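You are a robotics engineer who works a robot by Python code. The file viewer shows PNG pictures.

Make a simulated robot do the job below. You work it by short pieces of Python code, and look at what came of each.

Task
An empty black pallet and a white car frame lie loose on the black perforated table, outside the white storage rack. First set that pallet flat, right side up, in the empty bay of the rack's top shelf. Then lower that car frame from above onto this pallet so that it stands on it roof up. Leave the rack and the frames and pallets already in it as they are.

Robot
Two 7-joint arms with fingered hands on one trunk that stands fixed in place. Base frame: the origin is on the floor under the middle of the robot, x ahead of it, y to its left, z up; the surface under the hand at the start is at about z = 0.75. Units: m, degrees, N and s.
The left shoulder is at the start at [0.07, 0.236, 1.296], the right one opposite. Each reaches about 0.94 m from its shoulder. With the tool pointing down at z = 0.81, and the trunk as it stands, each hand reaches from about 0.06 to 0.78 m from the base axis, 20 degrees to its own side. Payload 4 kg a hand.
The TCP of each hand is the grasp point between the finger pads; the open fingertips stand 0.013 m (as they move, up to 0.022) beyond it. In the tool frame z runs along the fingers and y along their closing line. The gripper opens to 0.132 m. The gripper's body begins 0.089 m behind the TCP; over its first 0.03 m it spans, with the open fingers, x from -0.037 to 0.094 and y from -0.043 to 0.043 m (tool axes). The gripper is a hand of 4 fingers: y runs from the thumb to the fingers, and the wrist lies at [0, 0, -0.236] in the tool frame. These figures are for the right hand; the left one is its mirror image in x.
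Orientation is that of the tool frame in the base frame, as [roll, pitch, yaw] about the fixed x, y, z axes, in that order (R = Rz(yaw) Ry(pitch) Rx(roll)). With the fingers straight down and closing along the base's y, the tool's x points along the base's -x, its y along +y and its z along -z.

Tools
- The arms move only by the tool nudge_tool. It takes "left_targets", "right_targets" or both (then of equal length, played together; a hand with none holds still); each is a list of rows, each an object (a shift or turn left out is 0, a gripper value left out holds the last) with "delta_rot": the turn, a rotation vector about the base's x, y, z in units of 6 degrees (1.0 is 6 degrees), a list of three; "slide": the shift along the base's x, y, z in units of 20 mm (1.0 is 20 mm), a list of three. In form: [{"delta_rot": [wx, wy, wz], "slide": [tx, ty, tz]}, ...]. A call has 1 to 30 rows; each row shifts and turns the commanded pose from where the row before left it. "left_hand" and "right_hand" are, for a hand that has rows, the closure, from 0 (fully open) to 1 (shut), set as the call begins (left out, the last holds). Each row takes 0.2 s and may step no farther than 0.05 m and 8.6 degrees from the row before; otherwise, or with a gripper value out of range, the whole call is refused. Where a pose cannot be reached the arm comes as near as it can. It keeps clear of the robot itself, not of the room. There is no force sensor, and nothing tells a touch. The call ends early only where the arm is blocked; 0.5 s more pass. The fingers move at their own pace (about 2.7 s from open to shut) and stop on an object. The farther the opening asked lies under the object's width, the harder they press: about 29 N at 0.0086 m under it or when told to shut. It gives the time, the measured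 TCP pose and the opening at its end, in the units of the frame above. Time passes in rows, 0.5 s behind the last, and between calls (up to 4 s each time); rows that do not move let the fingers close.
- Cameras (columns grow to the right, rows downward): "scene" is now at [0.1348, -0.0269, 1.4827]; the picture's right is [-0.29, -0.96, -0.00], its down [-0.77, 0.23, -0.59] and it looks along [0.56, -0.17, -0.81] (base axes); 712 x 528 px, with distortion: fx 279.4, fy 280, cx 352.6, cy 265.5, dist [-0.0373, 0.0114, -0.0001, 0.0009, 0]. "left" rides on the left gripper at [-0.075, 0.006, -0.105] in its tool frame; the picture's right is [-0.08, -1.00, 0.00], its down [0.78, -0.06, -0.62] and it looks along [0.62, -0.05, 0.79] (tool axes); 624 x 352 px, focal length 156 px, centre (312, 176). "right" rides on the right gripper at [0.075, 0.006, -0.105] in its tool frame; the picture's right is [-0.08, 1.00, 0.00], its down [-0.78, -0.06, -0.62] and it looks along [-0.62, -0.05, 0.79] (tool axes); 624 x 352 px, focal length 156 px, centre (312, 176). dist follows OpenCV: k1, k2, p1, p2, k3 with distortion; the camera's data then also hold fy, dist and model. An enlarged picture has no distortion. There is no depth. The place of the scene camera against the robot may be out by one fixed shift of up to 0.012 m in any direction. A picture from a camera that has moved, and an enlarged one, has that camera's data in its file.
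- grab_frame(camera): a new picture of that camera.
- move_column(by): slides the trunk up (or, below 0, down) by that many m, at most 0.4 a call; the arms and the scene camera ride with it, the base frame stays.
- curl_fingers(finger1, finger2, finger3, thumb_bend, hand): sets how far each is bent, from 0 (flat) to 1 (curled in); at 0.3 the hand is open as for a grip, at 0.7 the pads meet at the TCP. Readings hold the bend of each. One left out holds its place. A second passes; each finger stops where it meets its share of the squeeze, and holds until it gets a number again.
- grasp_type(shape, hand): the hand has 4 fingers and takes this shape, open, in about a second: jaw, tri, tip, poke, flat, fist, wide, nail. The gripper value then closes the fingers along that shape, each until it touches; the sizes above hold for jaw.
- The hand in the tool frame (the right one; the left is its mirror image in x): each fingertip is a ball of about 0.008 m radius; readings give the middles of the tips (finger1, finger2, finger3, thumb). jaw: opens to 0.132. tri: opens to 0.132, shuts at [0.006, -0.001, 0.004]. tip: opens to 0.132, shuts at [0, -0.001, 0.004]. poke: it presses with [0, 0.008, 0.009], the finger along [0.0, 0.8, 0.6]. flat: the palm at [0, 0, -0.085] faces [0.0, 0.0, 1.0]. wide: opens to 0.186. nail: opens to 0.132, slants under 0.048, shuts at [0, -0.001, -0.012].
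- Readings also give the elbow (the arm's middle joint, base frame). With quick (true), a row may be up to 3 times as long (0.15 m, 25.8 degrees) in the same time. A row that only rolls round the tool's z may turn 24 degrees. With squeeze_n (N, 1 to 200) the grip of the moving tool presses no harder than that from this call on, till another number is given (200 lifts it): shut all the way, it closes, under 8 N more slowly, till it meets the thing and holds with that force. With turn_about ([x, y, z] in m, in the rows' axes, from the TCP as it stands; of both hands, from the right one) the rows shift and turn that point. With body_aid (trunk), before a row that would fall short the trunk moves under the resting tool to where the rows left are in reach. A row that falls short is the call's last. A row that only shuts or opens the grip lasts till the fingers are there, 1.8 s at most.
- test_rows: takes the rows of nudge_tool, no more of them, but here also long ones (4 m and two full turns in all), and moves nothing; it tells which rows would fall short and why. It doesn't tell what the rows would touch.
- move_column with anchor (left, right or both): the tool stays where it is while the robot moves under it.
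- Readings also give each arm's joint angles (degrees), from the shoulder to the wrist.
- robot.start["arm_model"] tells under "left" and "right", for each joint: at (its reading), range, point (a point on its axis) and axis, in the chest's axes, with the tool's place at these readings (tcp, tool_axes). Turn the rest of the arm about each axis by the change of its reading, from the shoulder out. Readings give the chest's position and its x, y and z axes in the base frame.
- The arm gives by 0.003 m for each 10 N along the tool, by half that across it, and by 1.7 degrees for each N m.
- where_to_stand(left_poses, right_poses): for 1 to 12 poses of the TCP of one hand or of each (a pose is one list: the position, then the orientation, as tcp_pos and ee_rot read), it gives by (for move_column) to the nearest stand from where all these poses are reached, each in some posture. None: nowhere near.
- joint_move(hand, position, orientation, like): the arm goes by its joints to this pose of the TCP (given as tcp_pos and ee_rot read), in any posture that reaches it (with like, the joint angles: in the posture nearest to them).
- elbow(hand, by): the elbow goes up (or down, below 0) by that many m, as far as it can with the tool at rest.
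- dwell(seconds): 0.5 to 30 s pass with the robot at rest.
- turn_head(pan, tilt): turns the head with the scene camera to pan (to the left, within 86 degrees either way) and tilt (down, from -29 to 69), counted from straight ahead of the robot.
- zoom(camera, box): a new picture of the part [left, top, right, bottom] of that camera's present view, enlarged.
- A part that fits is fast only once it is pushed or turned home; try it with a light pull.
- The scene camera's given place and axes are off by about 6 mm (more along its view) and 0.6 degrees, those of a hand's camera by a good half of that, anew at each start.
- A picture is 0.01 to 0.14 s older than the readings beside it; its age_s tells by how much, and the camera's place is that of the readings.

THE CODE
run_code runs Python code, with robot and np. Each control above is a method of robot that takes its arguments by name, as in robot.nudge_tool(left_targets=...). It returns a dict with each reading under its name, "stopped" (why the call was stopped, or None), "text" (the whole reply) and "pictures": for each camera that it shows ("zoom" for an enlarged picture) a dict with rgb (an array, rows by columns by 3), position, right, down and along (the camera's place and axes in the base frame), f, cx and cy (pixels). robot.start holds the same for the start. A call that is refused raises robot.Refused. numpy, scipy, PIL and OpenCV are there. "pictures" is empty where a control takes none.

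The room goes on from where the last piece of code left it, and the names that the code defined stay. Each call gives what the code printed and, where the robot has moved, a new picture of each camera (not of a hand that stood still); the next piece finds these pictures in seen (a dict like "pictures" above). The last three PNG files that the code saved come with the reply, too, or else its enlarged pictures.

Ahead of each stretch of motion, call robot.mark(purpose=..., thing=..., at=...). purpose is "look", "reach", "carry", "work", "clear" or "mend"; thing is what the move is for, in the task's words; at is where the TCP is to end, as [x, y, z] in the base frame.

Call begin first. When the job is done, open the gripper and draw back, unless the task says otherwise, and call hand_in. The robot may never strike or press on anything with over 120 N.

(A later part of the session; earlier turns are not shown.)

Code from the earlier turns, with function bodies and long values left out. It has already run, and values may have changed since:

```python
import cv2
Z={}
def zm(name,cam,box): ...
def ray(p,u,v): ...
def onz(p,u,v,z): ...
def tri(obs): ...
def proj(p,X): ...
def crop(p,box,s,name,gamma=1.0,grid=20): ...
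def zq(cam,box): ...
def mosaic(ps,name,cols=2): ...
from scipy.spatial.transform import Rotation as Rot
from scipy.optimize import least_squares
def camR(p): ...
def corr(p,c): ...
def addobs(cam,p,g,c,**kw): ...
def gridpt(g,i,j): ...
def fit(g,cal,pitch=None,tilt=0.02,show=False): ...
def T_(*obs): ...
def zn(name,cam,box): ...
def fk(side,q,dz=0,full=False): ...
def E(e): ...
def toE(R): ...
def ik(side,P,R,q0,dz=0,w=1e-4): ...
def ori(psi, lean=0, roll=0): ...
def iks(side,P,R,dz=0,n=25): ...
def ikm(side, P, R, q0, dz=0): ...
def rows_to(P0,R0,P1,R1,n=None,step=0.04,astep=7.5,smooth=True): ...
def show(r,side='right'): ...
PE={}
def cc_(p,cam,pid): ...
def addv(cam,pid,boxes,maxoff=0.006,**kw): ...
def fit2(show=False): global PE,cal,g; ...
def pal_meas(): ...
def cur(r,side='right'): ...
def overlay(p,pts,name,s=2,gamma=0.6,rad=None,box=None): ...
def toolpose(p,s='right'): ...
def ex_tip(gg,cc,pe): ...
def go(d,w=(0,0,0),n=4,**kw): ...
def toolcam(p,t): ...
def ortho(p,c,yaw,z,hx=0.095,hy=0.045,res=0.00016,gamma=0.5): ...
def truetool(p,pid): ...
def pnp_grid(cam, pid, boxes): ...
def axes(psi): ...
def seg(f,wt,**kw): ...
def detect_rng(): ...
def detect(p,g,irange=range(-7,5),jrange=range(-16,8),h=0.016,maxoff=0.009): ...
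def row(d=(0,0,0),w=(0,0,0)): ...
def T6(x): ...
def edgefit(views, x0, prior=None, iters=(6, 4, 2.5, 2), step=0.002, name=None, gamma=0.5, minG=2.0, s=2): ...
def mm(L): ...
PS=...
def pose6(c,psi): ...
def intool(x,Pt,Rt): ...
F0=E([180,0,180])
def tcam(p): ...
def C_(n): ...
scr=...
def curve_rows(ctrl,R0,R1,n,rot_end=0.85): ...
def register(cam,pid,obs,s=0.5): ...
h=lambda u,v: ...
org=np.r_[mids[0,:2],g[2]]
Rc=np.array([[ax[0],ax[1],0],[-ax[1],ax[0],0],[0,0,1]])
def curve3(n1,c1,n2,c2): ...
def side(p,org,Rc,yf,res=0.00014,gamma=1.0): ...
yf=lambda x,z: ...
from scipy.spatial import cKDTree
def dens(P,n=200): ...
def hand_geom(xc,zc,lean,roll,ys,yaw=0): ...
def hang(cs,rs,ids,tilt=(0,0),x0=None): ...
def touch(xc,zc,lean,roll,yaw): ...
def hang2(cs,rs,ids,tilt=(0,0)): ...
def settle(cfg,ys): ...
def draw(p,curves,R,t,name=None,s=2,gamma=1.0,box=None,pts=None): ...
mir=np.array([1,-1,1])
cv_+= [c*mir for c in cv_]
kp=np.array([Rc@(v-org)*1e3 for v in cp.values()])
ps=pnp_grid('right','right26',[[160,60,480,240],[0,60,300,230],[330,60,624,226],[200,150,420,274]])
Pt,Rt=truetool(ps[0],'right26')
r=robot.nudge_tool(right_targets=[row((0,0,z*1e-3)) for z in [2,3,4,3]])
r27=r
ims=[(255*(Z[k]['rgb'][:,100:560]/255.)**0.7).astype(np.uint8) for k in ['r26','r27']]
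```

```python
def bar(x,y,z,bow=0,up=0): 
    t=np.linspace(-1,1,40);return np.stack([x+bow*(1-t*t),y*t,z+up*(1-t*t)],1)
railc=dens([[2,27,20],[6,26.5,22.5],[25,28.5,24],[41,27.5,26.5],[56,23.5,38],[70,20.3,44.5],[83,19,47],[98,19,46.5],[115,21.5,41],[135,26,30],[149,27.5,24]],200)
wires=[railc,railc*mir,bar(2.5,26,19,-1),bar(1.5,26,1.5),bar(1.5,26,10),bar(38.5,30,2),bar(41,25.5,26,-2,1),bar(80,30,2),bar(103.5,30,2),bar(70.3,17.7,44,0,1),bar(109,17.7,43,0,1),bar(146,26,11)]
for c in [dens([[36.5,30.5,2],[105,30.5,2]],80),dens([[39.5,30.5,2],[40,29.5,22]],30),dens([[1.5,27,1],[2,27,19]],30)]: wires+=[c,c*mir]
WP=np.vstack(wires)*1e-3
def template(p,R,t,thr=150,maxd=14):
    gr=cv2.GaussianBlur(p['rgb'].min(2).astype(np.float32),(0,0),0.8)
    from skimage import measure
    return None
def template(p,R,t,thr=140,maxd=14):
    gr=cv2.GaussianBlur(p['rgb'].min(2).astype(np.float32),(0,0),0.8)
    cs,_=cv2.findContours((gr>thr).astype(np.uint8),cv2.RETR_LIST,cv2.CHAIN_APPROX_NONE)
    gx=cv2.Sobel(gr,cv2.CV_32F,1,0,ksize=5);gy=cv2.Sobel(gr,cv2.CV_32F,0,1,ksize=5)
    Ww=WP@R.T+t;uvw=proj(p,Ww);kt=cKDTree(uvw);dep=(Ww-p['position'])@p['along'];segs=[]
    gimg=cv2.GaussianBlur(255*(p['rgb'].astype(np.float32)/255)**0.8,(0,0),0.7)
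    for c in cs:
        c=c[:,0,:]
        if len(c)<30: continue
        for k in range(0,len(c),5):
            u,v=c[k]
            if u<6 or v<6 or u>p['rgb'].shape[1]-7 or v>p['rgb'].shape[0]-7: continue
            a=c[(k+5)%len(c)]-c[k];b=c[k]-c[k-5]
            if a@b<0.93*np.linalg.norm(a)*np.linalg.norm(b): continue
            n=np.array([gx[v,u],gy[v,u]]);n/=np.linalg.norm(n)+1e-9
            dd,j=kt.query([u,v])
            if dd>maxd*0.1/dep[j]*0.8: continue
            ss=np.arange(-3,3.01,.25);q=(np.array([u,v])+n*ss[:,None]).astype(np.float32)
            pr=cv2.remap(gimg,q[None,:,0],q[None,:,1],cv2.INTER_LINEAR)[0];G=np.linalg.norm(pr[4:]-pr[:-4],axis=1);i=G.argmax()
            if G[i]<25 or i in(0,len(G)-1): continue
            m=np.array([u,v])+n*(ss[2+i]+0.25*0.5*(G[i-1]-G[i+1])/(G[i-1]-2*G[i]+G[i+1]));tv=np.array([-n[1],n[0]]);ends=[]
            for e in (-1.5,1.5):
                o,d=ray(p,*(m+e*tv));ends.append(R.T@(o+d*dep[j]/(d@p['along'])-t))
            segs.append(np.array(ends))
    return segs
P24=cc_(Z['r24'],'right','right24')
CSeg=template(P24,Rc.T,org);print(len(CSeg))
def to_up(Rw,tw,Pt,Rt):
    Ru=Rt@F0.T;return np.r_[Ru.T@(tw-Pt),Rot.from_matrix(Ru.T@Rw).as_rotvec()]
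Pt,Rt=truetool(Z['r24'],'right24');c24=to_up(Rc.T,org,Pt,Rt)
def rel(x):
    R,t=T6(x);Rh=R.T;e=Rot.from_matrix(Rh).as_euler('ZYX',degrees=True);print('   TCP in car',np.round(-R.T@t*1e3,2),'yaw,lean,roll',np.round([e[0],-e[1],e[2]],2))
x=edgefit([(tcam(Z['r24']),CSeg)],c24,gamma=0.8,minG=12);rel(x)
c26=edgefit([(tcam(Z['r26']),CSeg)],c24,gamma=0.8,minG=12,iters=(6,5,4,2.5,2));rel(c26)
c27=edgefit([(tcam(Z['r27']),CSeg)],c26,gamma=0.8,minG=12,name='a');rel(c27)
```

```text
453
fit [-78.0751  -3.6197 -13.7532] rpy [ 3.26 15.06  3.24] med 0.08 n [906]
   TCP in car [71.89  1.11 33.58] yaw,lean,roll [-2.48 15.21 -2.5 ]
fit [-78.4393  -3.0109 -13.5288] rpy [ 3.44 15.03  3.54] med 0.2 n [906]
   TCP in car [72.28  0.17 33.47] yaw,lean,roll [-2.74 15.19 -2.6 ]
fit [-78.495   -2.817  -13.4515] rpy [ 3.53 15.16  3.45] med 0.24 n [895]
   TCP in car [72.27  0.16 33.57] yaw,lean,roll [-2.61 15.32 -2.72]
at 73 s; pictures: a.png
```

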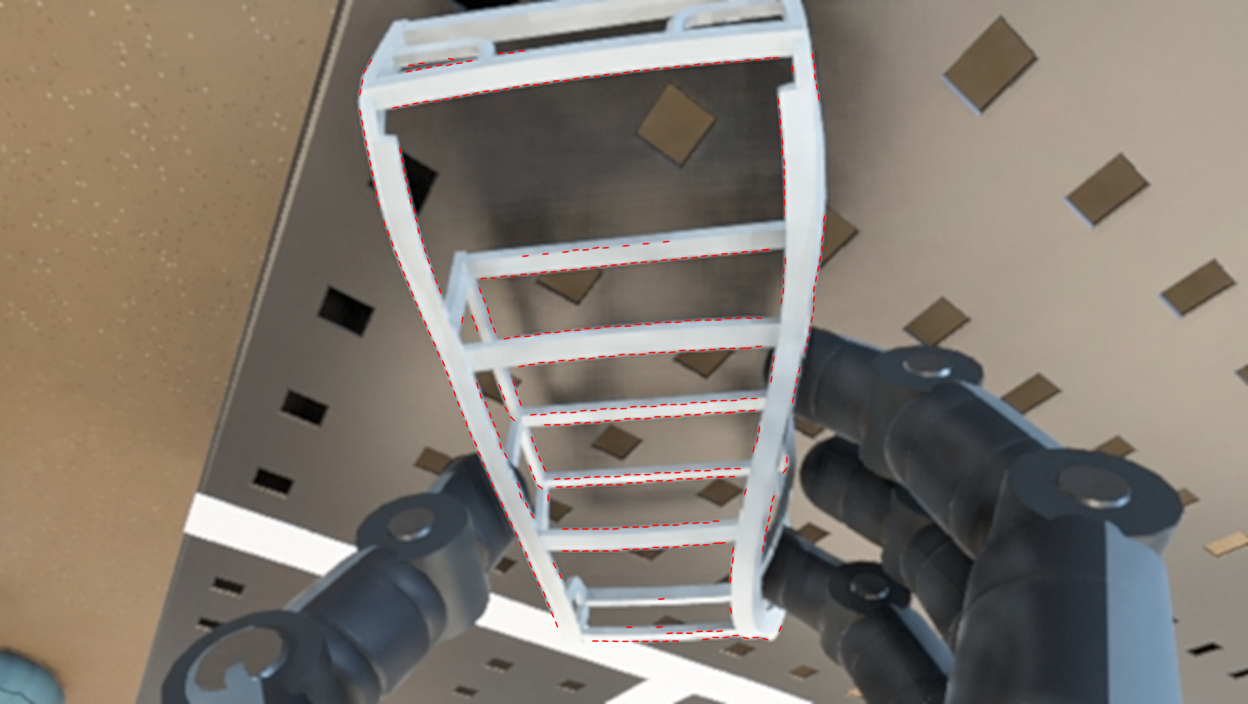

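```python
register('scene','scene22',[(Z['s22'],scr['ML'],h(272+300,854+100)),(Z['s22'],scr['MR'],h(737+300,754+100)),(Z['s22'],scr['FL'],h(131+300,148+100)),(Z['s22'],scr['FR'],h(539+300,72+100))])
register('left','left22',[(Z['l22'],scr['ML'],h(221,141)),(Z['l22'],scr['MR'],h(167,392)),(Z['l22'],scr['FL'],h(1069,330)),(Z['l22'],scr['FR'],h(924,539))])
register('right','right21',[(Z['r21'],scr['ML'],h(827,60)),(Z['r21'],scr['MR'],h(263,104))])
PSl2=mm([[(-82,-32.6,0),(82,-32.6,0)],[(44,29.6,0),(76,29.6,0)],[(-66,29.6,0),(-42,29.6,0)],[(82.7,12,0),(82.7,32,0)],[(82.7,-12,0),(82.7,-32,0)],[(-82.7,-30,0),(-82.7,30,0)],[(41,-5,0),(41,19,0)],[(-23,13.8,0),(-3,13.8,0)],[(13,13.8,0),(29,13.8,0)],[(-72,-2.3,0),(-33,-2.3,0)]])
x0=pose6([0.7245,-0.030,1.0438],-0.3)
lev=lambda y:np.r_[y[3:5]/0.003]
xp=edgefit([(cc_(Z['s22'],'scene','scene22'),PS),(cc_(Z['l22'],'left','left22'),PSl2),(cc_(Z['r21'],'right','right21'),PS)],x0,gamma=0.8,prior=lev)
for v in [(cc_(Z['s22'],'scene','scene22'),PS),(cc_(Z['r21'],'right','right21'),PS)]:
    edgefit([v],xp,gamma=0.8,prior=lambda y:np.r_[y[3:5]/0.0005,(y[2]-xp[2])/1e-5])
Rpl,tpl=T6(np.r_[xp[:3],0,0,xp[5]])
def target(cx,dz=0,xoff=-0.0743):
    Rch,tch=T6(cx)   # car in upright hand frame
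    cw=tpl+Rpl@np.array([xoff,0,dz]);Ru=Rpl@Rch.T
    return cw-Ru@tch,Ru@F0
Ph,Rh=target(c27,0.025);print(Ph,toE(Rh))
P0,R0=cur(r27)
rows,P=curve_rows([P0,[0.51,-0.54,1.0],[0.66,-0.44,1.15],[0.735,-0.22,1.13],Ph],R0,Rh,28,rot_end=0.78)
print(P[14:]);print(max(np.linalg.norm(x['slide'])*0.02 for x in rows))
print(robot.test_rows(right_targets=rows+[row((0,0,-0.027))])['text'])
```

```text
scene22 [ 0.  -0.  -0.2 -0.2 -0.3  0.4  0.5 -0.1] [-0.2 -0.1  0.2] [-0.04  0.02 -0.01]
left22 [-0.2 -0.2  0.3  0.2  0.1 -0.3 -0.2  0.4] [-0.3  0.6 -0.5] [-0.07 -0.01 -0.  ]
right21 [ 0.1 -0.3  0.   0.2] [ 1.3 -1.6 -1.2] [ 0.04  0.04 -0.03]
fit [ 724.5181  -29.9514 1043.7129] rpy [-0.43 -0.04 -0.13] med 0.42 n [296, 209, 218]
fit [ 724.4992  -29.9503 1043.7187] rpy [-0.   -0.12 -0.17] med 0.69 n [297]
fit [ 723.9323  -30.0526 1043.7167] rpy [-0.02  0.46 -0.22] med 0.21 n [218]
[ 0.7225 -0.0298  1.1023] [-177.2833   15.3199  177.2592]
[[ 0.6385 -0.3857  1.0849]
 [ 0.6519 -0.3608  1.0951]
 [ 0.6644 -0.3347  1.1033]
 [ 0.676  -0.3077  1.1095]
 [ 0.6864 -0.2799  1.1139]
 [ 0.6957 -0.2515  1.1167]
 [ 0.7038 -0.2225  1.1181]
 [ 0.7105 -0.1933  1.1181]
 [ 0.7159 -0.1637  1.117 ]
 [ 0.7199 -0.134   1.1149]
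 [ 0.7225 -0.1042  1.112 ]
 [ 0.7236 -0.0744  1.1084]
 [ 0.7235 -0.0521  1.1055]
 [ 0.7229 -0.0372  1.1034]
 [ 0.7225 -0.0298  1.1023]]
0.030045046051503998
every row is in reach
right fingertips at the last pose, as now bent (base frame): [[0.703, 0.003, 1.062], [0.726, 0.009, 1.068], [0.748, -0.003, 1.074], [0.721, -0.061, 1.072]]
at 73 s; pictures: scene
```

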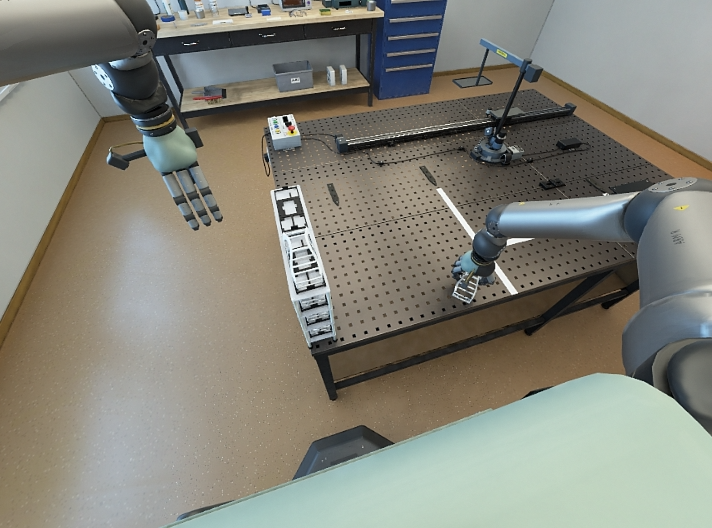

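```python
robot.mark(purpose='carry',thing='white car frame',at=list(map(float,Ph)))
r=robot.nudge_tool(right_targets=rows);show(r);r28=r
Z['r28']=zq('right',[170,60,450,218]);Z['r28w']=zq('right',[150,0,470,180])
c28=edgefit([(tcam(Z['r28']),CSeg)],c27,gamma=0.8,minG=12,name='a',iters=(3,2.5,2));rel(c28)
Z['l28']=zq('left',[250,168,385,244]);Z['s28']=zq('scene',[245,175,335,242])
crop(Z['l28'],(0,0,624,352),2,'b',1.0);crop(Z['s28'],(100,50,612,526),2,'c',1.0)
```

```text
stopped None t 79.8
  tcp_pos [0.7242, -0.0292, 1.1011]
  ee_rot [-177.1, 15.4, 177.3]
  width 0.0522
  bend [0.56, 0.51, 0.58, 0.57]
  fingertips [[0.0232, 0.0309, 0.0057], [-0.0004, 0.039, 0.0053], [-0.0229, 0.0279, 0.0046], [0.0005, -0.0321, 0.0042]]
  joint angles [103.3, -4.0, -114.9, 47.5, -72.8, 12.5, 56.6]
  elbow [0.4072, -0.1809, 1.4325]
  chest [0.0069, -0.0004, 1.3644] [[1.0, 0.0, -0.0048], [0.0, 1.0, -0.0003], [0.0048, 0.0003, 1.0]]
fit [-78.6969  -1.925  -12.3409] rpy [ 4.29 15.92  3.25] med 0.28 n [787]
   TCP in car [72.28 -0.03 33.54] yaw,lean,roll [-2.15 16.1  -3.53]
at 80 s; pictures: scene, right, a.png, b.png, c.png
```

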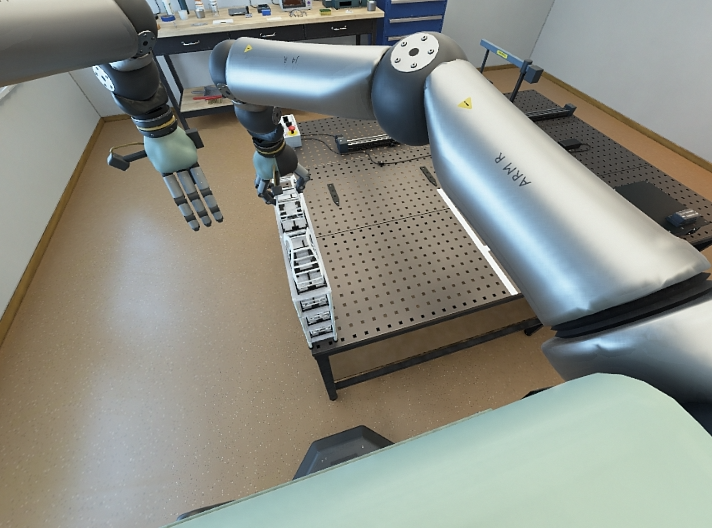

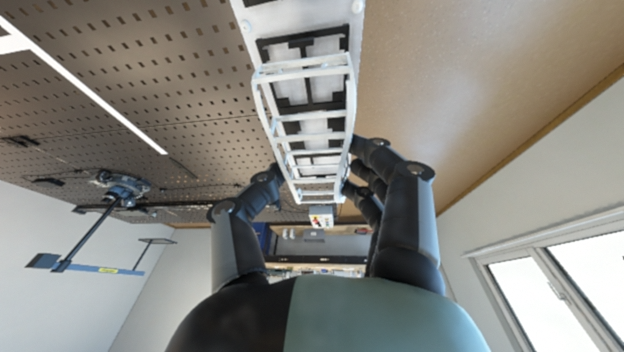

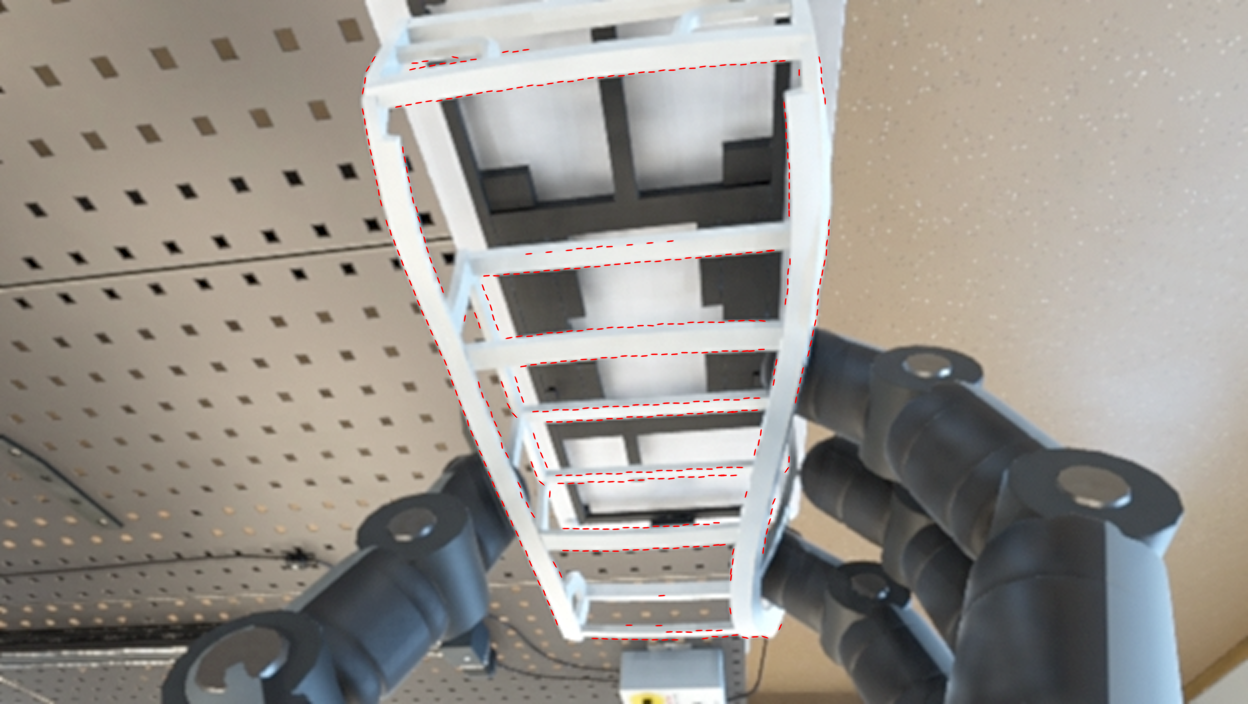

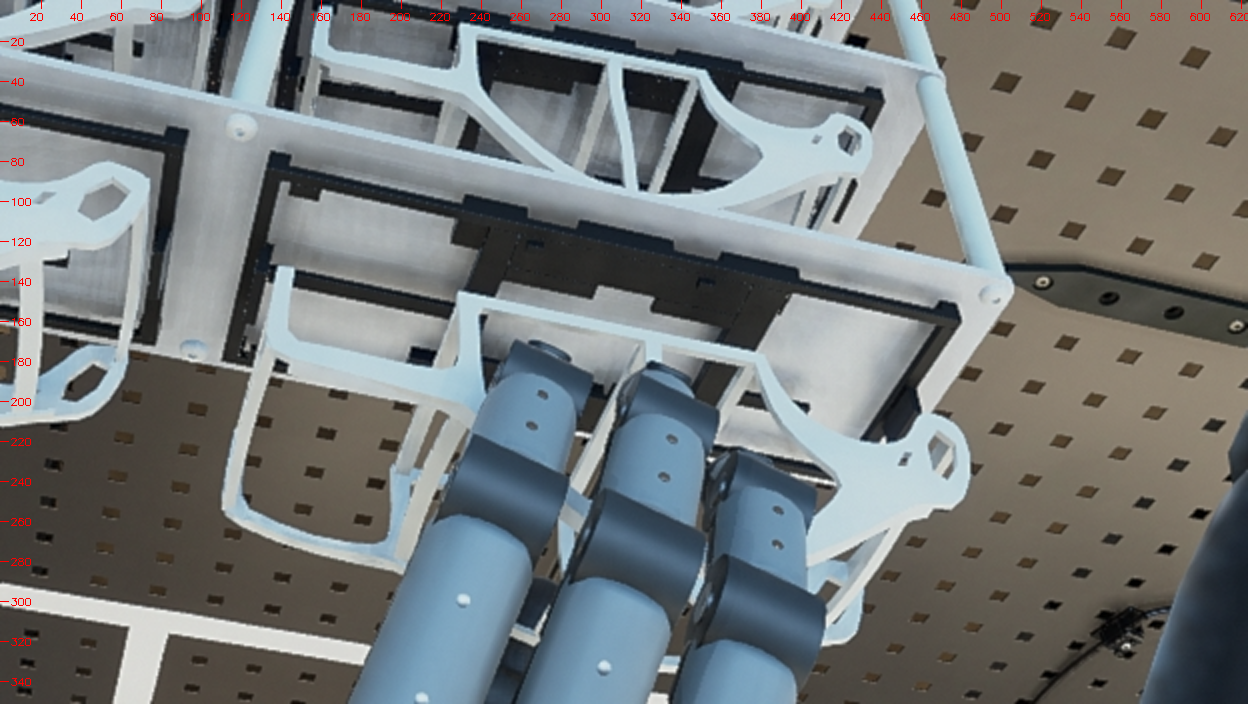

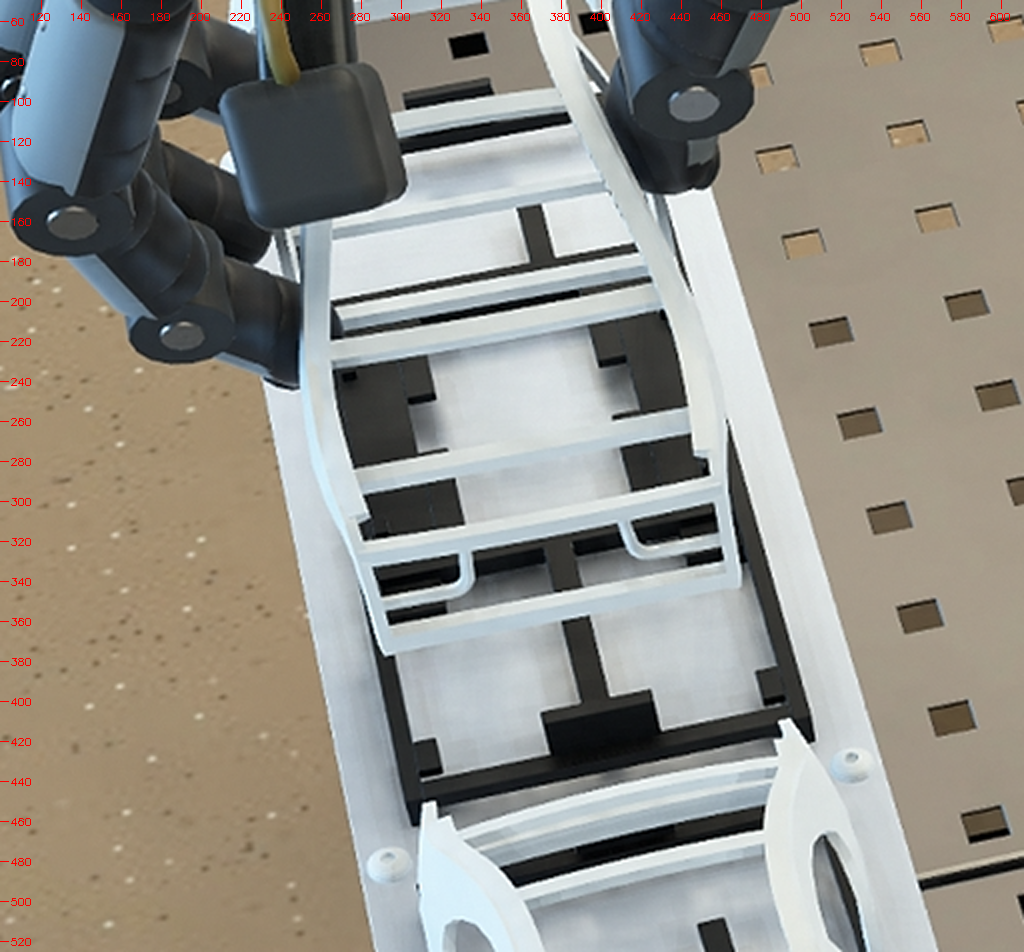

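```python
register('scene','scene28',[(Z['s28'],scr['ML'],h(387+200,858+100)),(Z['s28'],scr['MR'],h(852+200,758+100))])
register('left','left28',[(Z['l28'],scr['ML'],h(240,131)),(Z['l28'],scr['MR'],h(193,353)),(Z['l28'],scr['FL'],h(995,298))])
Sx=cc_(Z['s28'],'scene','scene28');Lx=cc_(Z['l28'],'left','left28')
def carfit(obs,x0):
    def f(y):
        R,t=T6(y);return np.concatenate([proj(p,R@(np.array(X)*1e-3)+t)[0]-uv for p,X,uv in obs])
    so=least_squares(f,x0,x_scale=1e-3);R,t=T6(so.x);print('res',np.round(so.fun,1));return so.x
def report(y,nm=''):
    R,t=T6(y);Rr=Rpl.T@R;tr=Rpl.T@(t-tpl)*1e3
    print(nm,'front',np.round(tr,2),'sill mid',np.round(tr+Rr@[71,0,0],2),'rpy',np.round(toE(Rr),2))
Ps_,Rs_=cur(r28);Ru=Rs_@F0.T;R,t=T6(c28);y0=np.r_[Ps_+Ru@t,Rot.from_matrix(Ru@R).as_rotvec()];report(y0,'readings')
so=lambda u,v:h(u+200,v+100)
y=carfit([(Sx,(0,27.8,0),so(385,654)),(Sx,(0,-27.8,0),so(741,586)),(Sx,(6,24.9,22.7),so(367,517)),(Sx,(6,-24.9,22.7),so(694,455)),(Lx,(36.3,31.7,0),h(457,293)),(Lx,(105.3,31.5,0),h(762,352)),(Lx,(0,27.8,0),h(276,266))],y0);report(y,'scene+left')
# pallet in the hand camera
Rn,tn=T6(xp);Ru=Rs_@F0.T;pu=np.r_[Ru.T@(tn-Ps_),Rot.from_matrix(Ru.T@Rn).as_rotvec()]
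PSh=mm([[(-82,32.6,0),(-74,32.6,0)],[(-82,-32.6,0),(-74,-32.6,0)],[(-58,-32.6,0),(-26,-32.6,0)],[(-12,-32.6,0),(0,-32.6,0)],[(15,-32.6,0),(26,-32.6,0)],[(-78.5,11,0),(-78.5,24,0)],[(-78.5,-11,0),(-78.5,-24,0)],[(-56,2.3,0),(-33,2.3,0)],[(-56,-2.3,0),(-33,-2.3,0)],[(-14,13.8,0),(-3,13.8,0)],[(-14,-13.8,0),(-3,-13.8,0)],[(15,13.8,0),(26,13.8,0)],[(15,-13.8,0),(26,-13.8,0)],[(41,-5,0),(41,19,0)]])
Rpu=T6(pu)[0]
pr=lambda y:np.r_[(Rot.from_matrix(T6(y)[0]@Rpu.T).as_rotvec())/np.array([0.002,0.002,0.005]),(y[:3]-pu[:3])/0.002]
ph=edgefit([(tcam(Z['r28w']),PSh)],pu,gamma=0.8,minG=12,prior=pr,name='a',iters=(4,3,2.5,2),s=2)
def report_hand(c,ph,nm='hand cam'):
    Rp_,tp_=T6(ph);R,t=T6(c);Rr=Rp_.T@R;tr=Rp_.T@(t-tp_)*1e3
    print(nm,'front',np.round(tr,2),'sill mid',np.round(tr+Rr@[71,0,0],2),'rpy',np.round(toE(Rr),2))
report_hand(c28,ph)
```

```text
scene28 [ 0.3 -0.  -0.3  0.1] [-0.2  0.2  0.3] [-0.03 -0.01 -0.01]
left28 [-0.  -0.3 -0.1  0.3 -0.   0.2] [-1.2  0.9 -0.7] [-0.07 -0.07  0.03]
readings front [-72.99   1.47  24.7 ] sill mid [-1.99  1.16 23.87] rpy [ 0.63  0.67 -0.25]
res [ 0.   0.1 -0.7 -0.1  0.9 -0.7 -0.1 -0.2 -1.3 -1.9 -0.2  0.8  0.8  0.1]
scene+left front [-75.67   1.98  25.08] sill mid [-4.68  1.11 23.87] rpy [ 0.29  0.98 -0.7 ]
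fit [-14.4319   1.9498 -54.1717] rpy [ 3.31 15.15  3.54] med 0.16 n [85]
hand cam front [-73.08   1.46  23.5 ] sill mid [-2.08  1.06 22.58] rpy [ 1.06  0.74 -0.32]
at 80 s; pictures: a.png
```

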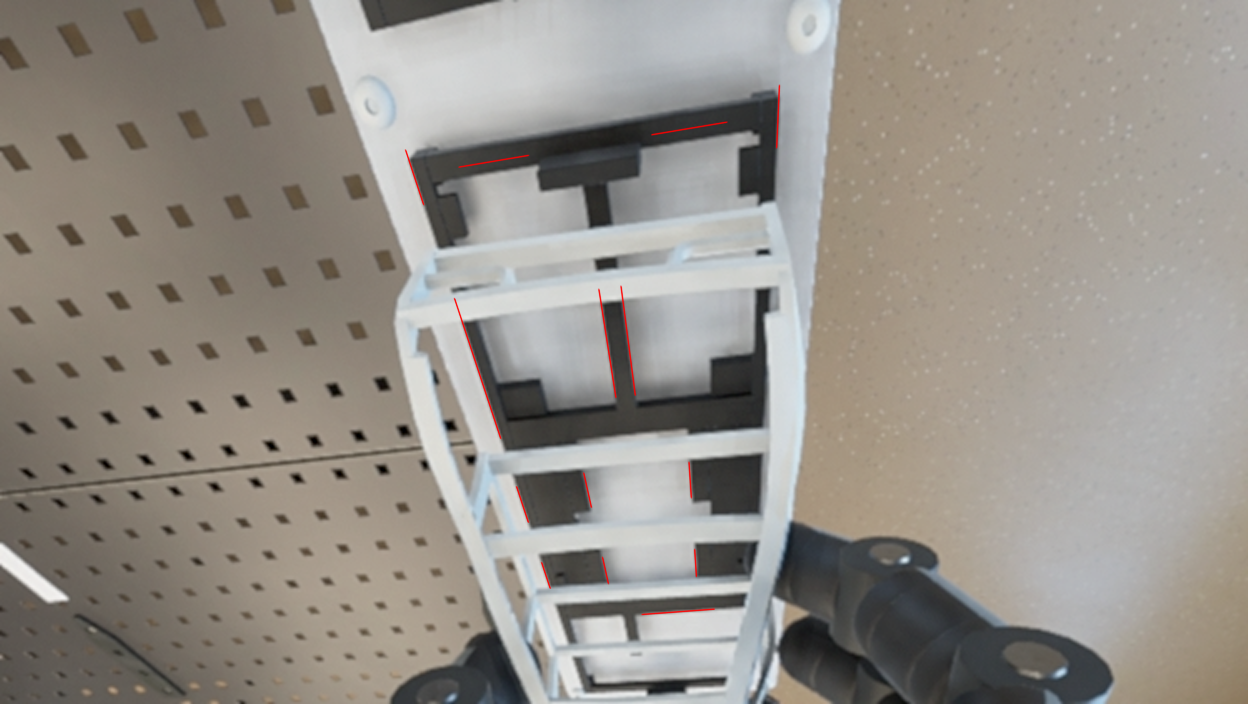

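```python
register('right','right28',[(Z['r28w'],scr['ML'],h(811,26)),(Z['r28w'],scr['MR'],h(370,106))])
def pallet_in_hand(p,pid,name=None,segs=None):
    Pt,Rt=truetool(p,pid);Ru=Rt@F0.T;Rn,tn=Rpl,tpl
    pu=np.r_[Ru.T@(tn-Pt),Rot.from_matrix(Ru.T@Rn).as_rotvec()];Rpu=T6(pu)[0]
    pr=lambda y:np.r_[(Rot.from_matrix(T6(y)[0]@Rpu.T).as_rotvec())/np.array([0.001,0.001,0.004]),(y[:3]-pu[:3])/0.001]
    print('tool',Pt,toE(Rt))
    return pu,edgefit([(tcam(p),segs or PSh)],pu,gamma=0.8,minG=12,prior=pr,name=name,iters=(4,3,2.5,2),s=2)
pu,ph=pallet_in_hand(Z['r28w'],'right28','a')
report_hand(c28,pu,'screws');report_hand(c28,ph)
```

```text
right28 [-0.5 -0.4  0.6  0.1] [ 0.2 -3.   0.8] [ 0.03  0.05 -0.02]
tool [ 0.7221 -0.0291  1.0995] [-177.027    15.4403  177.2447]
fit [-13.1881   1.9034 -55.265 ] rpy [ 3.82 16.01  3.48] med 0.21 n [100]
screws front [-75.03   1.66  23.09] sill mid [-4.04  1.25 22.3 ] rpy [ 0.56  0.63 -0.33]
hand cam front [-74.92   1.7   23.09] sill mid [-3.92  1.43 23.23] rpy [ 0.53 -0.11 -0.22]
at 80 s; pictures: a.png
```

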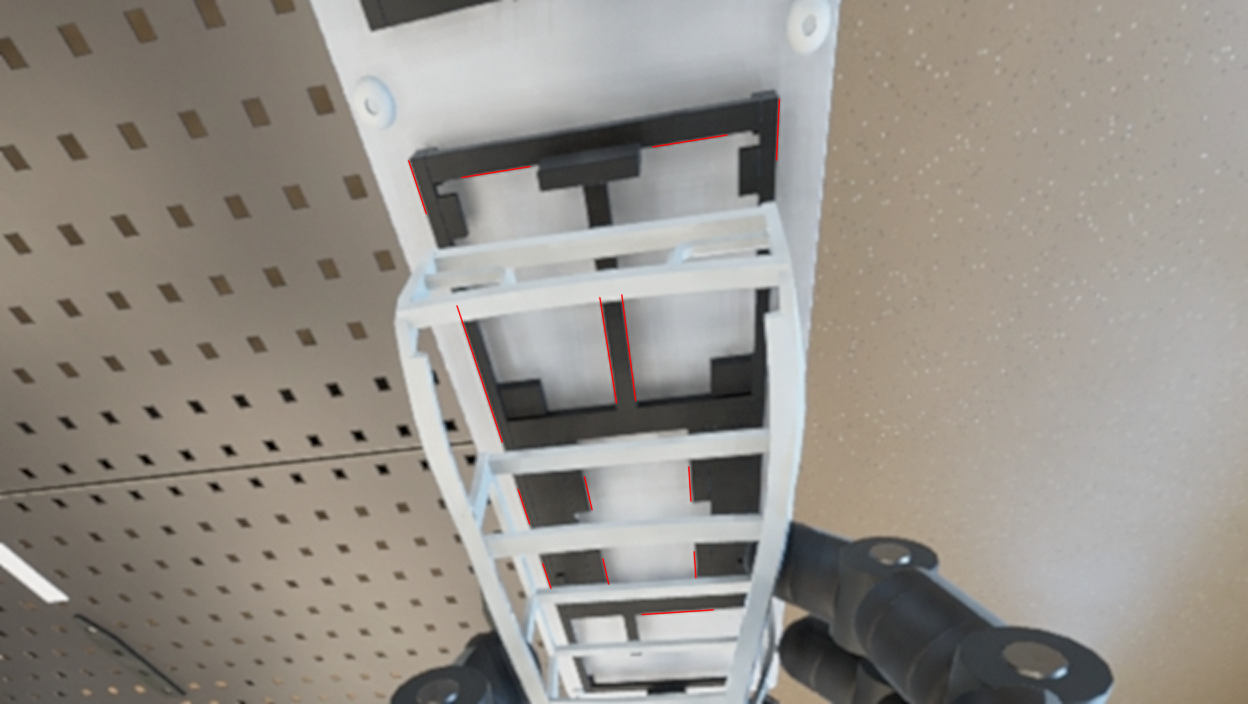

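```python
robot.mark(purpose='carry',thing='white car frame',at=[0.7226,-0.030,1.077])
r=go([0.0005,-0.00095,-0.018],(-0.5,-0.65,0.4),n=4);r29=r
Z['r29']=zq('right',[170,60,450,218]);Z['r29w']=zq('right',[150,10,470,190])
c29=edgefit([(tcam(Z['r29']),CSeg)],c28,gamma=0.8,minG=12,iters=(3,2.5,2));rel(c29)
Z['l29']=zq('left',[250,168,385,244]);Z['s29']=zq('scene',[245,175,335,242])
crop(Z['r29w'],(150,0,470,352),4,'a',1.0);crop(Z['l29'],(0,0,624,352),2,'b',1.0);crop(Z['s29'],(200,150,560,526),3,'c',1.0)
```

```text
stopped None t 80.8
  tcp_pos [0.7228, -0.0297, 1.0823]
  ee_rot [-176.9, 15.7, 178.0]
  width 0.0522
  bend [0.56, 0.51, 0.58, 0.57]
  fingertips [[0.0232, 0.0309, 0.0057], [-0.0004, 0.039, 0.0053], [-0.0229, 0.0279, 0.0046], [0.0005, -0.0321, 0.0042]]
  joint angles [101.7, -3.4, -114.9, 48.8, -71.3, 10.6, 57.0]
  elbow [0.4104, -0.1879, 1.4214]
  chest [0.0069, -0.0002, 1.3644] [[1.0, 0.0, -0.0048], [0.0, 1.0, -0.0004], [0.0048, 0.0004, 1.0]]
fit [-78.7108  -1.8274 -12.2061] rpy [ 4.34 16.01  3.22] med 0.31 n [821]
   TCP in car [72.27 -0.06 33.54] yaw,lean,roll [-2.1  16.19 -3.59]
at 81 s; pictures: scene, right, a.png, b.png, c.png
```

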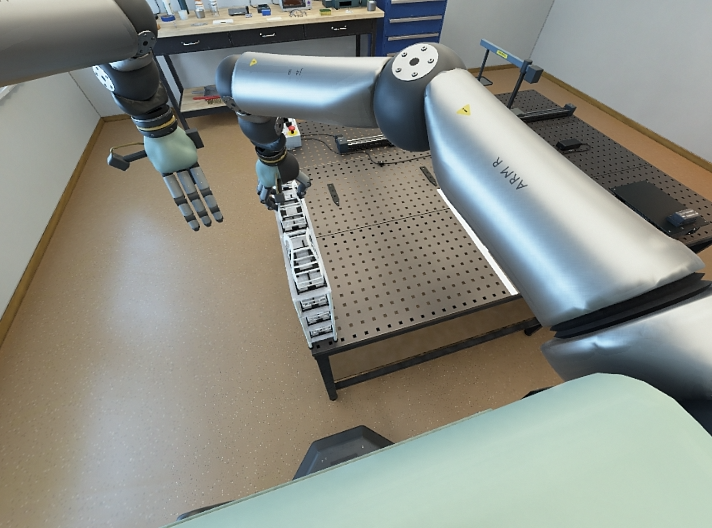

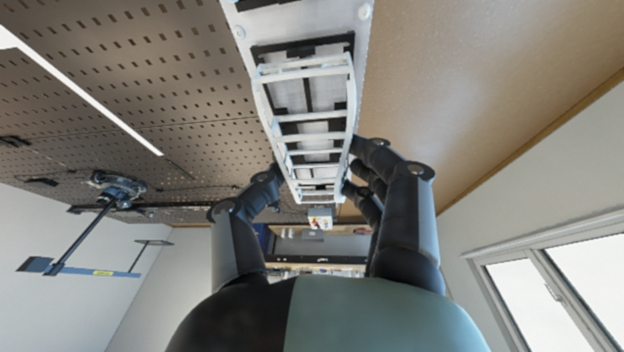

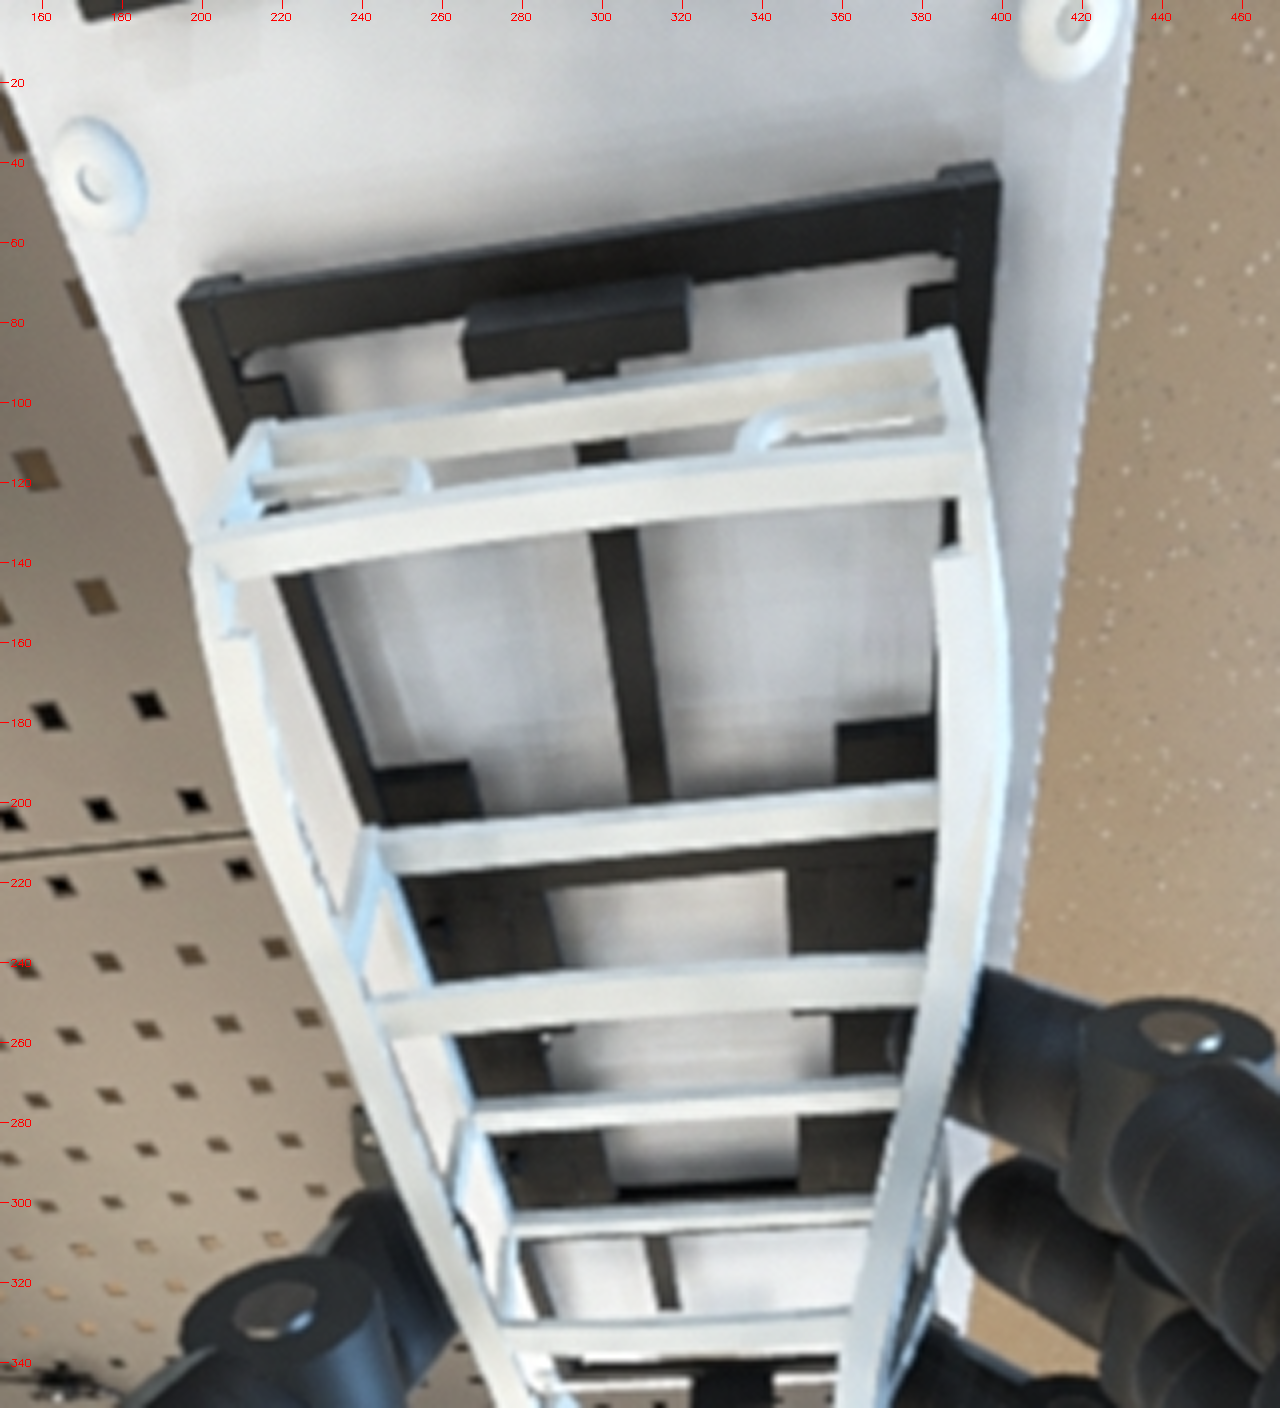

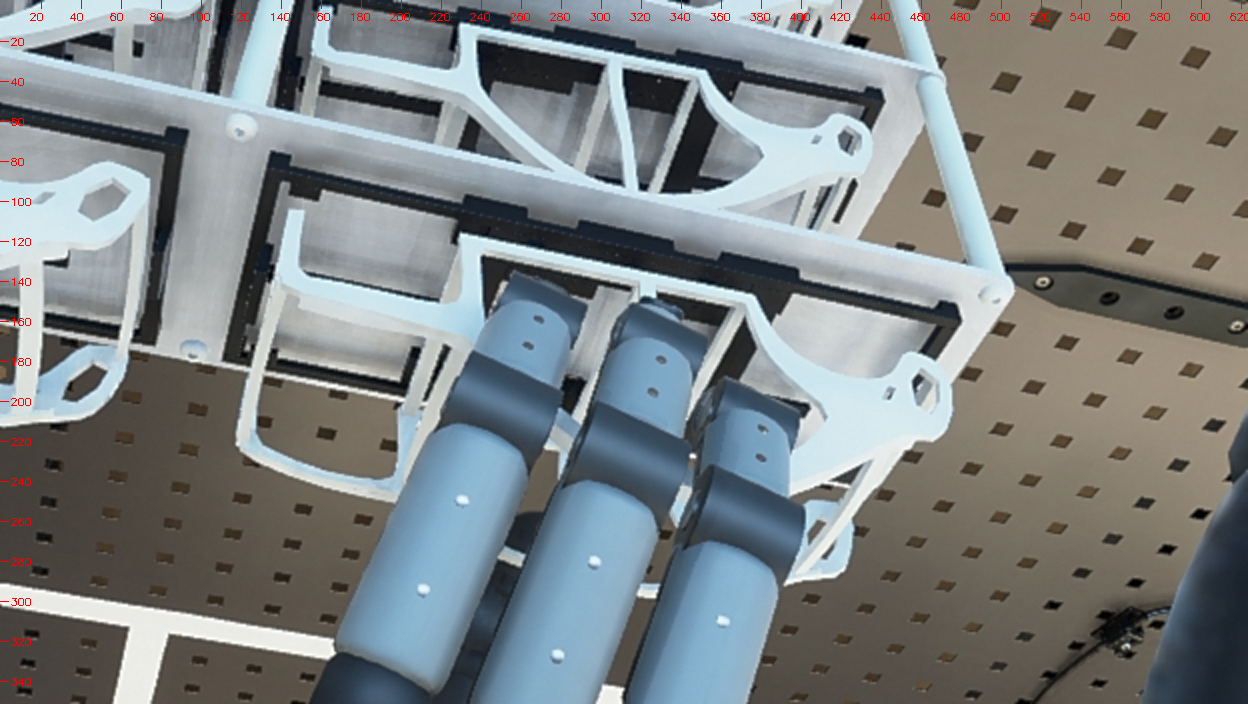

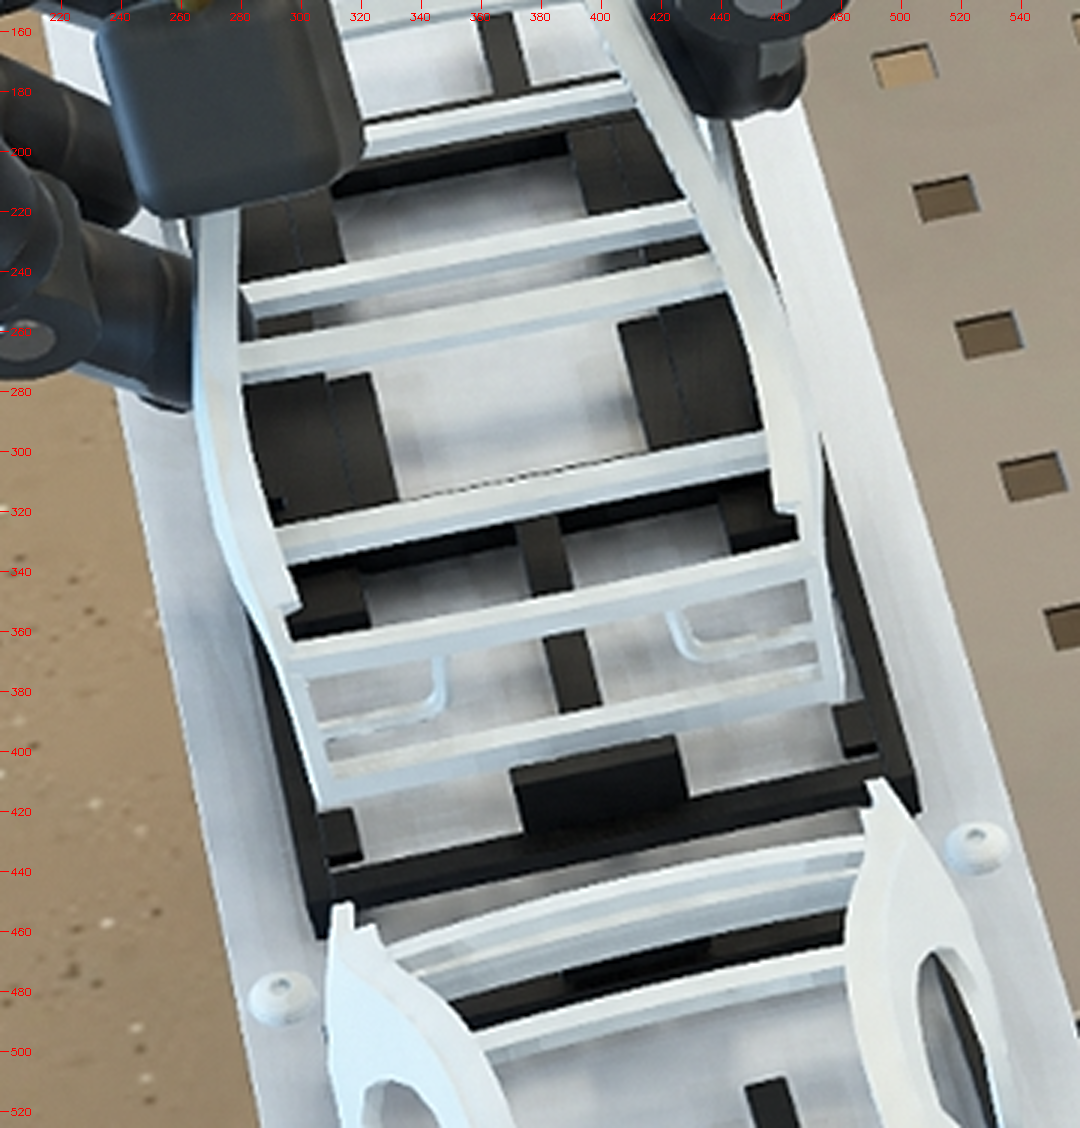

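```python
def q(u,v,s,ox,oy): return np.array([(u+.5)/s-.5+ox,(v+.5)/s-.5+oy])
register('right','right29',[(Z['r29w'],scr['ML'],q(1072,25,4,150,0)),(Z['r29w'],scr['MR'],q(93,182,4,150,0))])
PSh2=mm([[(-82,32.6,0),(-74,32.6,0)],[(-82,-32.6,0),(-74,-32.6,0)],[(-62,-32.6,0),(-38,-32.6,0)],[(-78.5,11,0),(-78.5,24,0)],[(-78.5,-11,0),(-78.5,-24,0)],[(-60,2.3,0),(-38,2.3,0)],[(-60,-2.3,0),(-38,-2.3,0)],[(-24.3,-12,0),(-24.3,12,0)],[(-23,13.8,0),(-15,13.8,0)],[(-23,-13.8,0),(-15,-13.8,0)],[(16,13.8,0),(28,13.8,0)],[(16,-13.8,0),(28,-13.8,0)]])
pu,ph=pallet_in_hand(Z['r29w'],'right29','a',PSh2)
report_hand(c29,pu,'screws');report_hand(c29,ph)
s3=lambda u,v:q(u,v,3,200,150)
register('scene','scene29',[(Z['s29'],scr['ML'],s3(281,986)),(Z['s29'],scr['MR'],s3(975,835))])
register('left','left29',[(Z['l29'],scr['ML'],h(240,131)),(Z['l29'],scr['MR'],h(193,353)),(Z['l29'],scr['FL'],h(995,298))])
Sx=cc_(Z['s29'],'scene','scene29');Lx=cc_(Z['l29'],'left','left29')
y=carfit([(Sx,(0,27.8,0),s3(320,812)),(Sx,(0,-27.8,0),s3(844,697)),(Sx,(6,24.9,22.7),s3(300,605)),(Sx,(6,-24.9,22.7),s3(778,504)),(Lx,(36.3,31.7,0),h(460,233)),(Lx,(105.3,31.5,0),h(753,294)),(Lx,(0,27.8,0),h(289,210))],y);report(y,'scene+left')
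# sill and pegs, from the hand camera
Hc=tcam(Z['r29w']);R,t=T6(c29)
def onplane(p,uv,R,t,z):
    o,d=ray(p,*uv);o2=R.T@(o-t);d2=R.T@d;return (o2+d2*(z-o2[2])/d2[2])*1e3
print('sill inner/outer',onplane(Hc,q(405,880,4,150,0),R,t,0.0),onplane(Hc,q(363,830,4,150,0),R,t,0.0025),onplane(Hc,q(385,895,4,150,0),R,t,0.0025))
Rp_,tp_=T6(pu)
print('pegs',onplane(Hc,q(426,921,4,150,0),Rp_,tp_,0.0015),onplane(Hc,q(915,880,4,150,0),Rp_,tp_,0.0015))
```

```text
right29 [-0.1 -0.4  0.3  0.3] [ 1.5 -1.2  0.1] [ 0.01  0.07 -0.02]
tool [ 0.7216 -0.0292  1.0827] [-176.8338   15.8409  177.9154]
fit [ -8.2569   1.6563 -37.9959] rpy [ 3.82 15.76  3.06] med 0.22 n [84]
screws front [-75.36   0.71   5.91] sill mid [-4.36  1.04  5.49] rpy [0.42 0.33 0.26]
hand cam front [-74.89   0.66   5.63] sill mid [-3.89  0.83  5.31] rpy [0.47 0.26 0.14]
scene29 [-0.2 -0.2  0.2  0.2] [ 0.1  0.3 -0.1] [-0.04  0.    0.02]
left29 [-0.  -0.2 -0.1  0.2 -0.   0.2] [-1.3  1.  -0.6] [-0.08 -0.08  0.03]
res [ 1.6 -2.6 -0.5 -0.5  0.3 -0.  -0.9  1.3 -1.3 -1.3 -0.   0.2  0.  -1. ]
scene+left front [-75.57   0.73   6.62] sill mid [-4.57  0.96  6.35] rpy [0.16 0.22 0.18]
sill inner/outer [ 43.8458 -28.8279   0.    ] [ 35.7549 -30.501    2.5   ] [ 43.8152 -30.6851   2.5   ]
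pegs [-22.9869 -28.5022   1.5   ] [-23.1189  28.8191   1.5   ]
at 81 s; pictures: a.png
```

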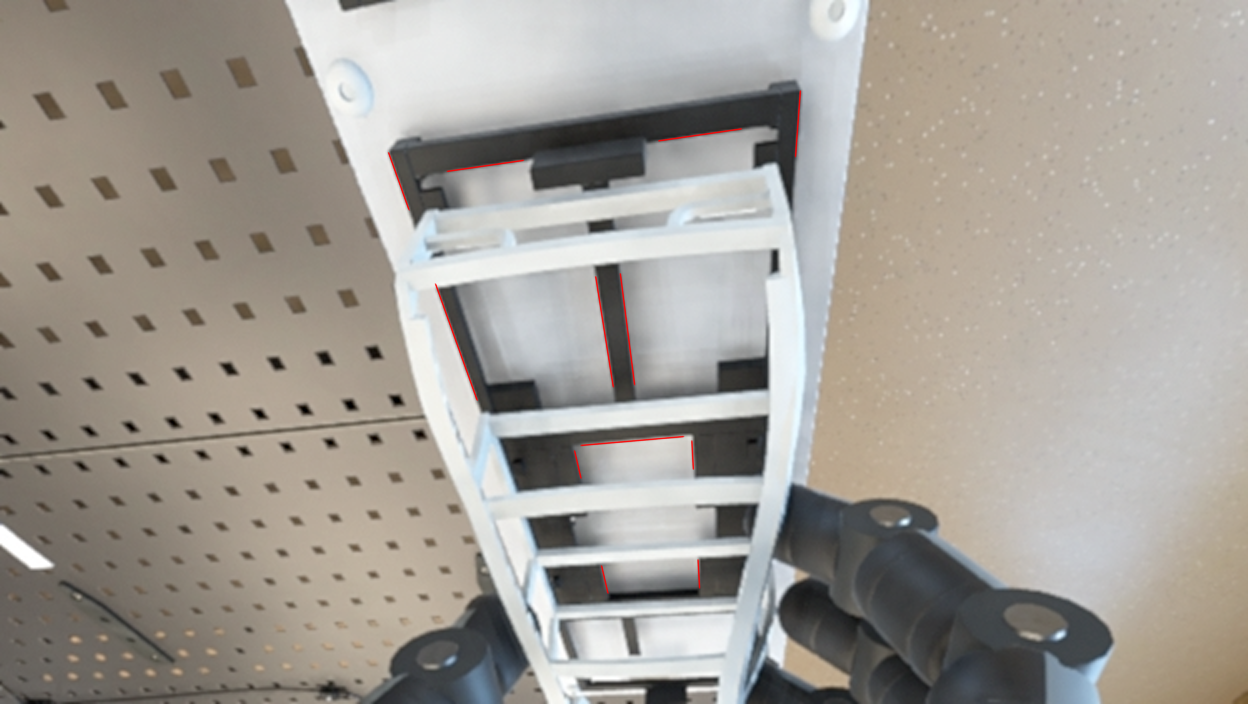

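```python
r=go([0.0005,-0.0008,-0.0032],(-0.3,-0.2,-0.2),n=2);r30=r
def find_screw(p,X,rad=7):
    uv=proj(p,X)[0];return uv
def measure(tag,cprev,phprev,dz):
    Z['r'+tag]=zq('right',[170,60,450,218]);Z['rw'+tag]=zq('right',[150,10,470,190])
    c=edgefit([(tcam(Z['r'+tag]),CSeg)],cprev,gamma=0.8,minG=12,iters=(3,2.5,2));rel(c)
    Z['l'+tag]=zq('left',[250,168,385,244]);Z['s'+tag]=zq('scene',[245,175,335,242])
    pu=phprev.copy();pu[:3]+=T6(phprev)[0]@np.array(dz);Rpu=T6(pu)[0]
    pr=lambda y:np.r_[(Rot.from_matrix(T6(y)[0]@Rpu.T).as_rotvec())/np.array([0.003,0.003,0.005]),(y[:3]-pu[:3])/0.001]
    ph=edgefit([(tcam(Z['rw'+tag]),PSh2)],pu,gamma=0.8,minG=12,prior=pr,iters=(5,4,3,2.5,2))
    report_hand(c,ph)
    crop(Z['rw'+tag],(150,0,470,352),4,'a',1.0);crop(Z['l'+tag],(100,50,520,300),3,'b',1.0);crop(Z['s'+tag],(200,150,560,526),3,'c',1.0)
    return c,ph
c30,ph30=measure('30',c29,ph,[-0.0005,0.0008,0.0032])
```

```text
stopped None t 81.6
  tcp_pos [0.7221, -0.0321, 1.0788]
  ee_rot [-176.8, 16.2, 177.5]
  width 0.0522
  bend [0.56, 0.51, 0.58, 0.57]
  fingertips [[0.0232, 0.0309, 0.0057], [-0.0004, 0.039, 0.0053], [-0.0229, 0.0279, 0.0046], [0.0005, -0.0321, 0.0042]]
  joint angles [101.5, -3.1, -114.8, 49.5, -71.1, 9.6, 57.9]
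  elbow [0.4109, -0.1902, 1.4204]
  chest [0.0069, -0.0002, 1.3644] [[1.0, 0.0, -0.0048], [0.0, 1.0, -0.0005], [0.0048, 0.0005, 1.0]]
fit [-78.7037  -1.847  -12.2714] rpy [ 4.29 15.95  3.23] med 0.28 n [791]
   TCP in car [72.28 -0.08 33.53] yaw,lean,roll [-2.13 16.13 -3.53]
fit [ -8.0651   2.391  -35.7543] rpy [ 3.83 16.62  3.55] med 0.15 n [85]
hand cam front [-74.53   0.3    2.25] sill mid [-3.53 -0.03  3.09] rpy [ 0.55 -0.68 -0.27]
at 82 s; pictures: scene, right, a.png, b.png, c.png
```

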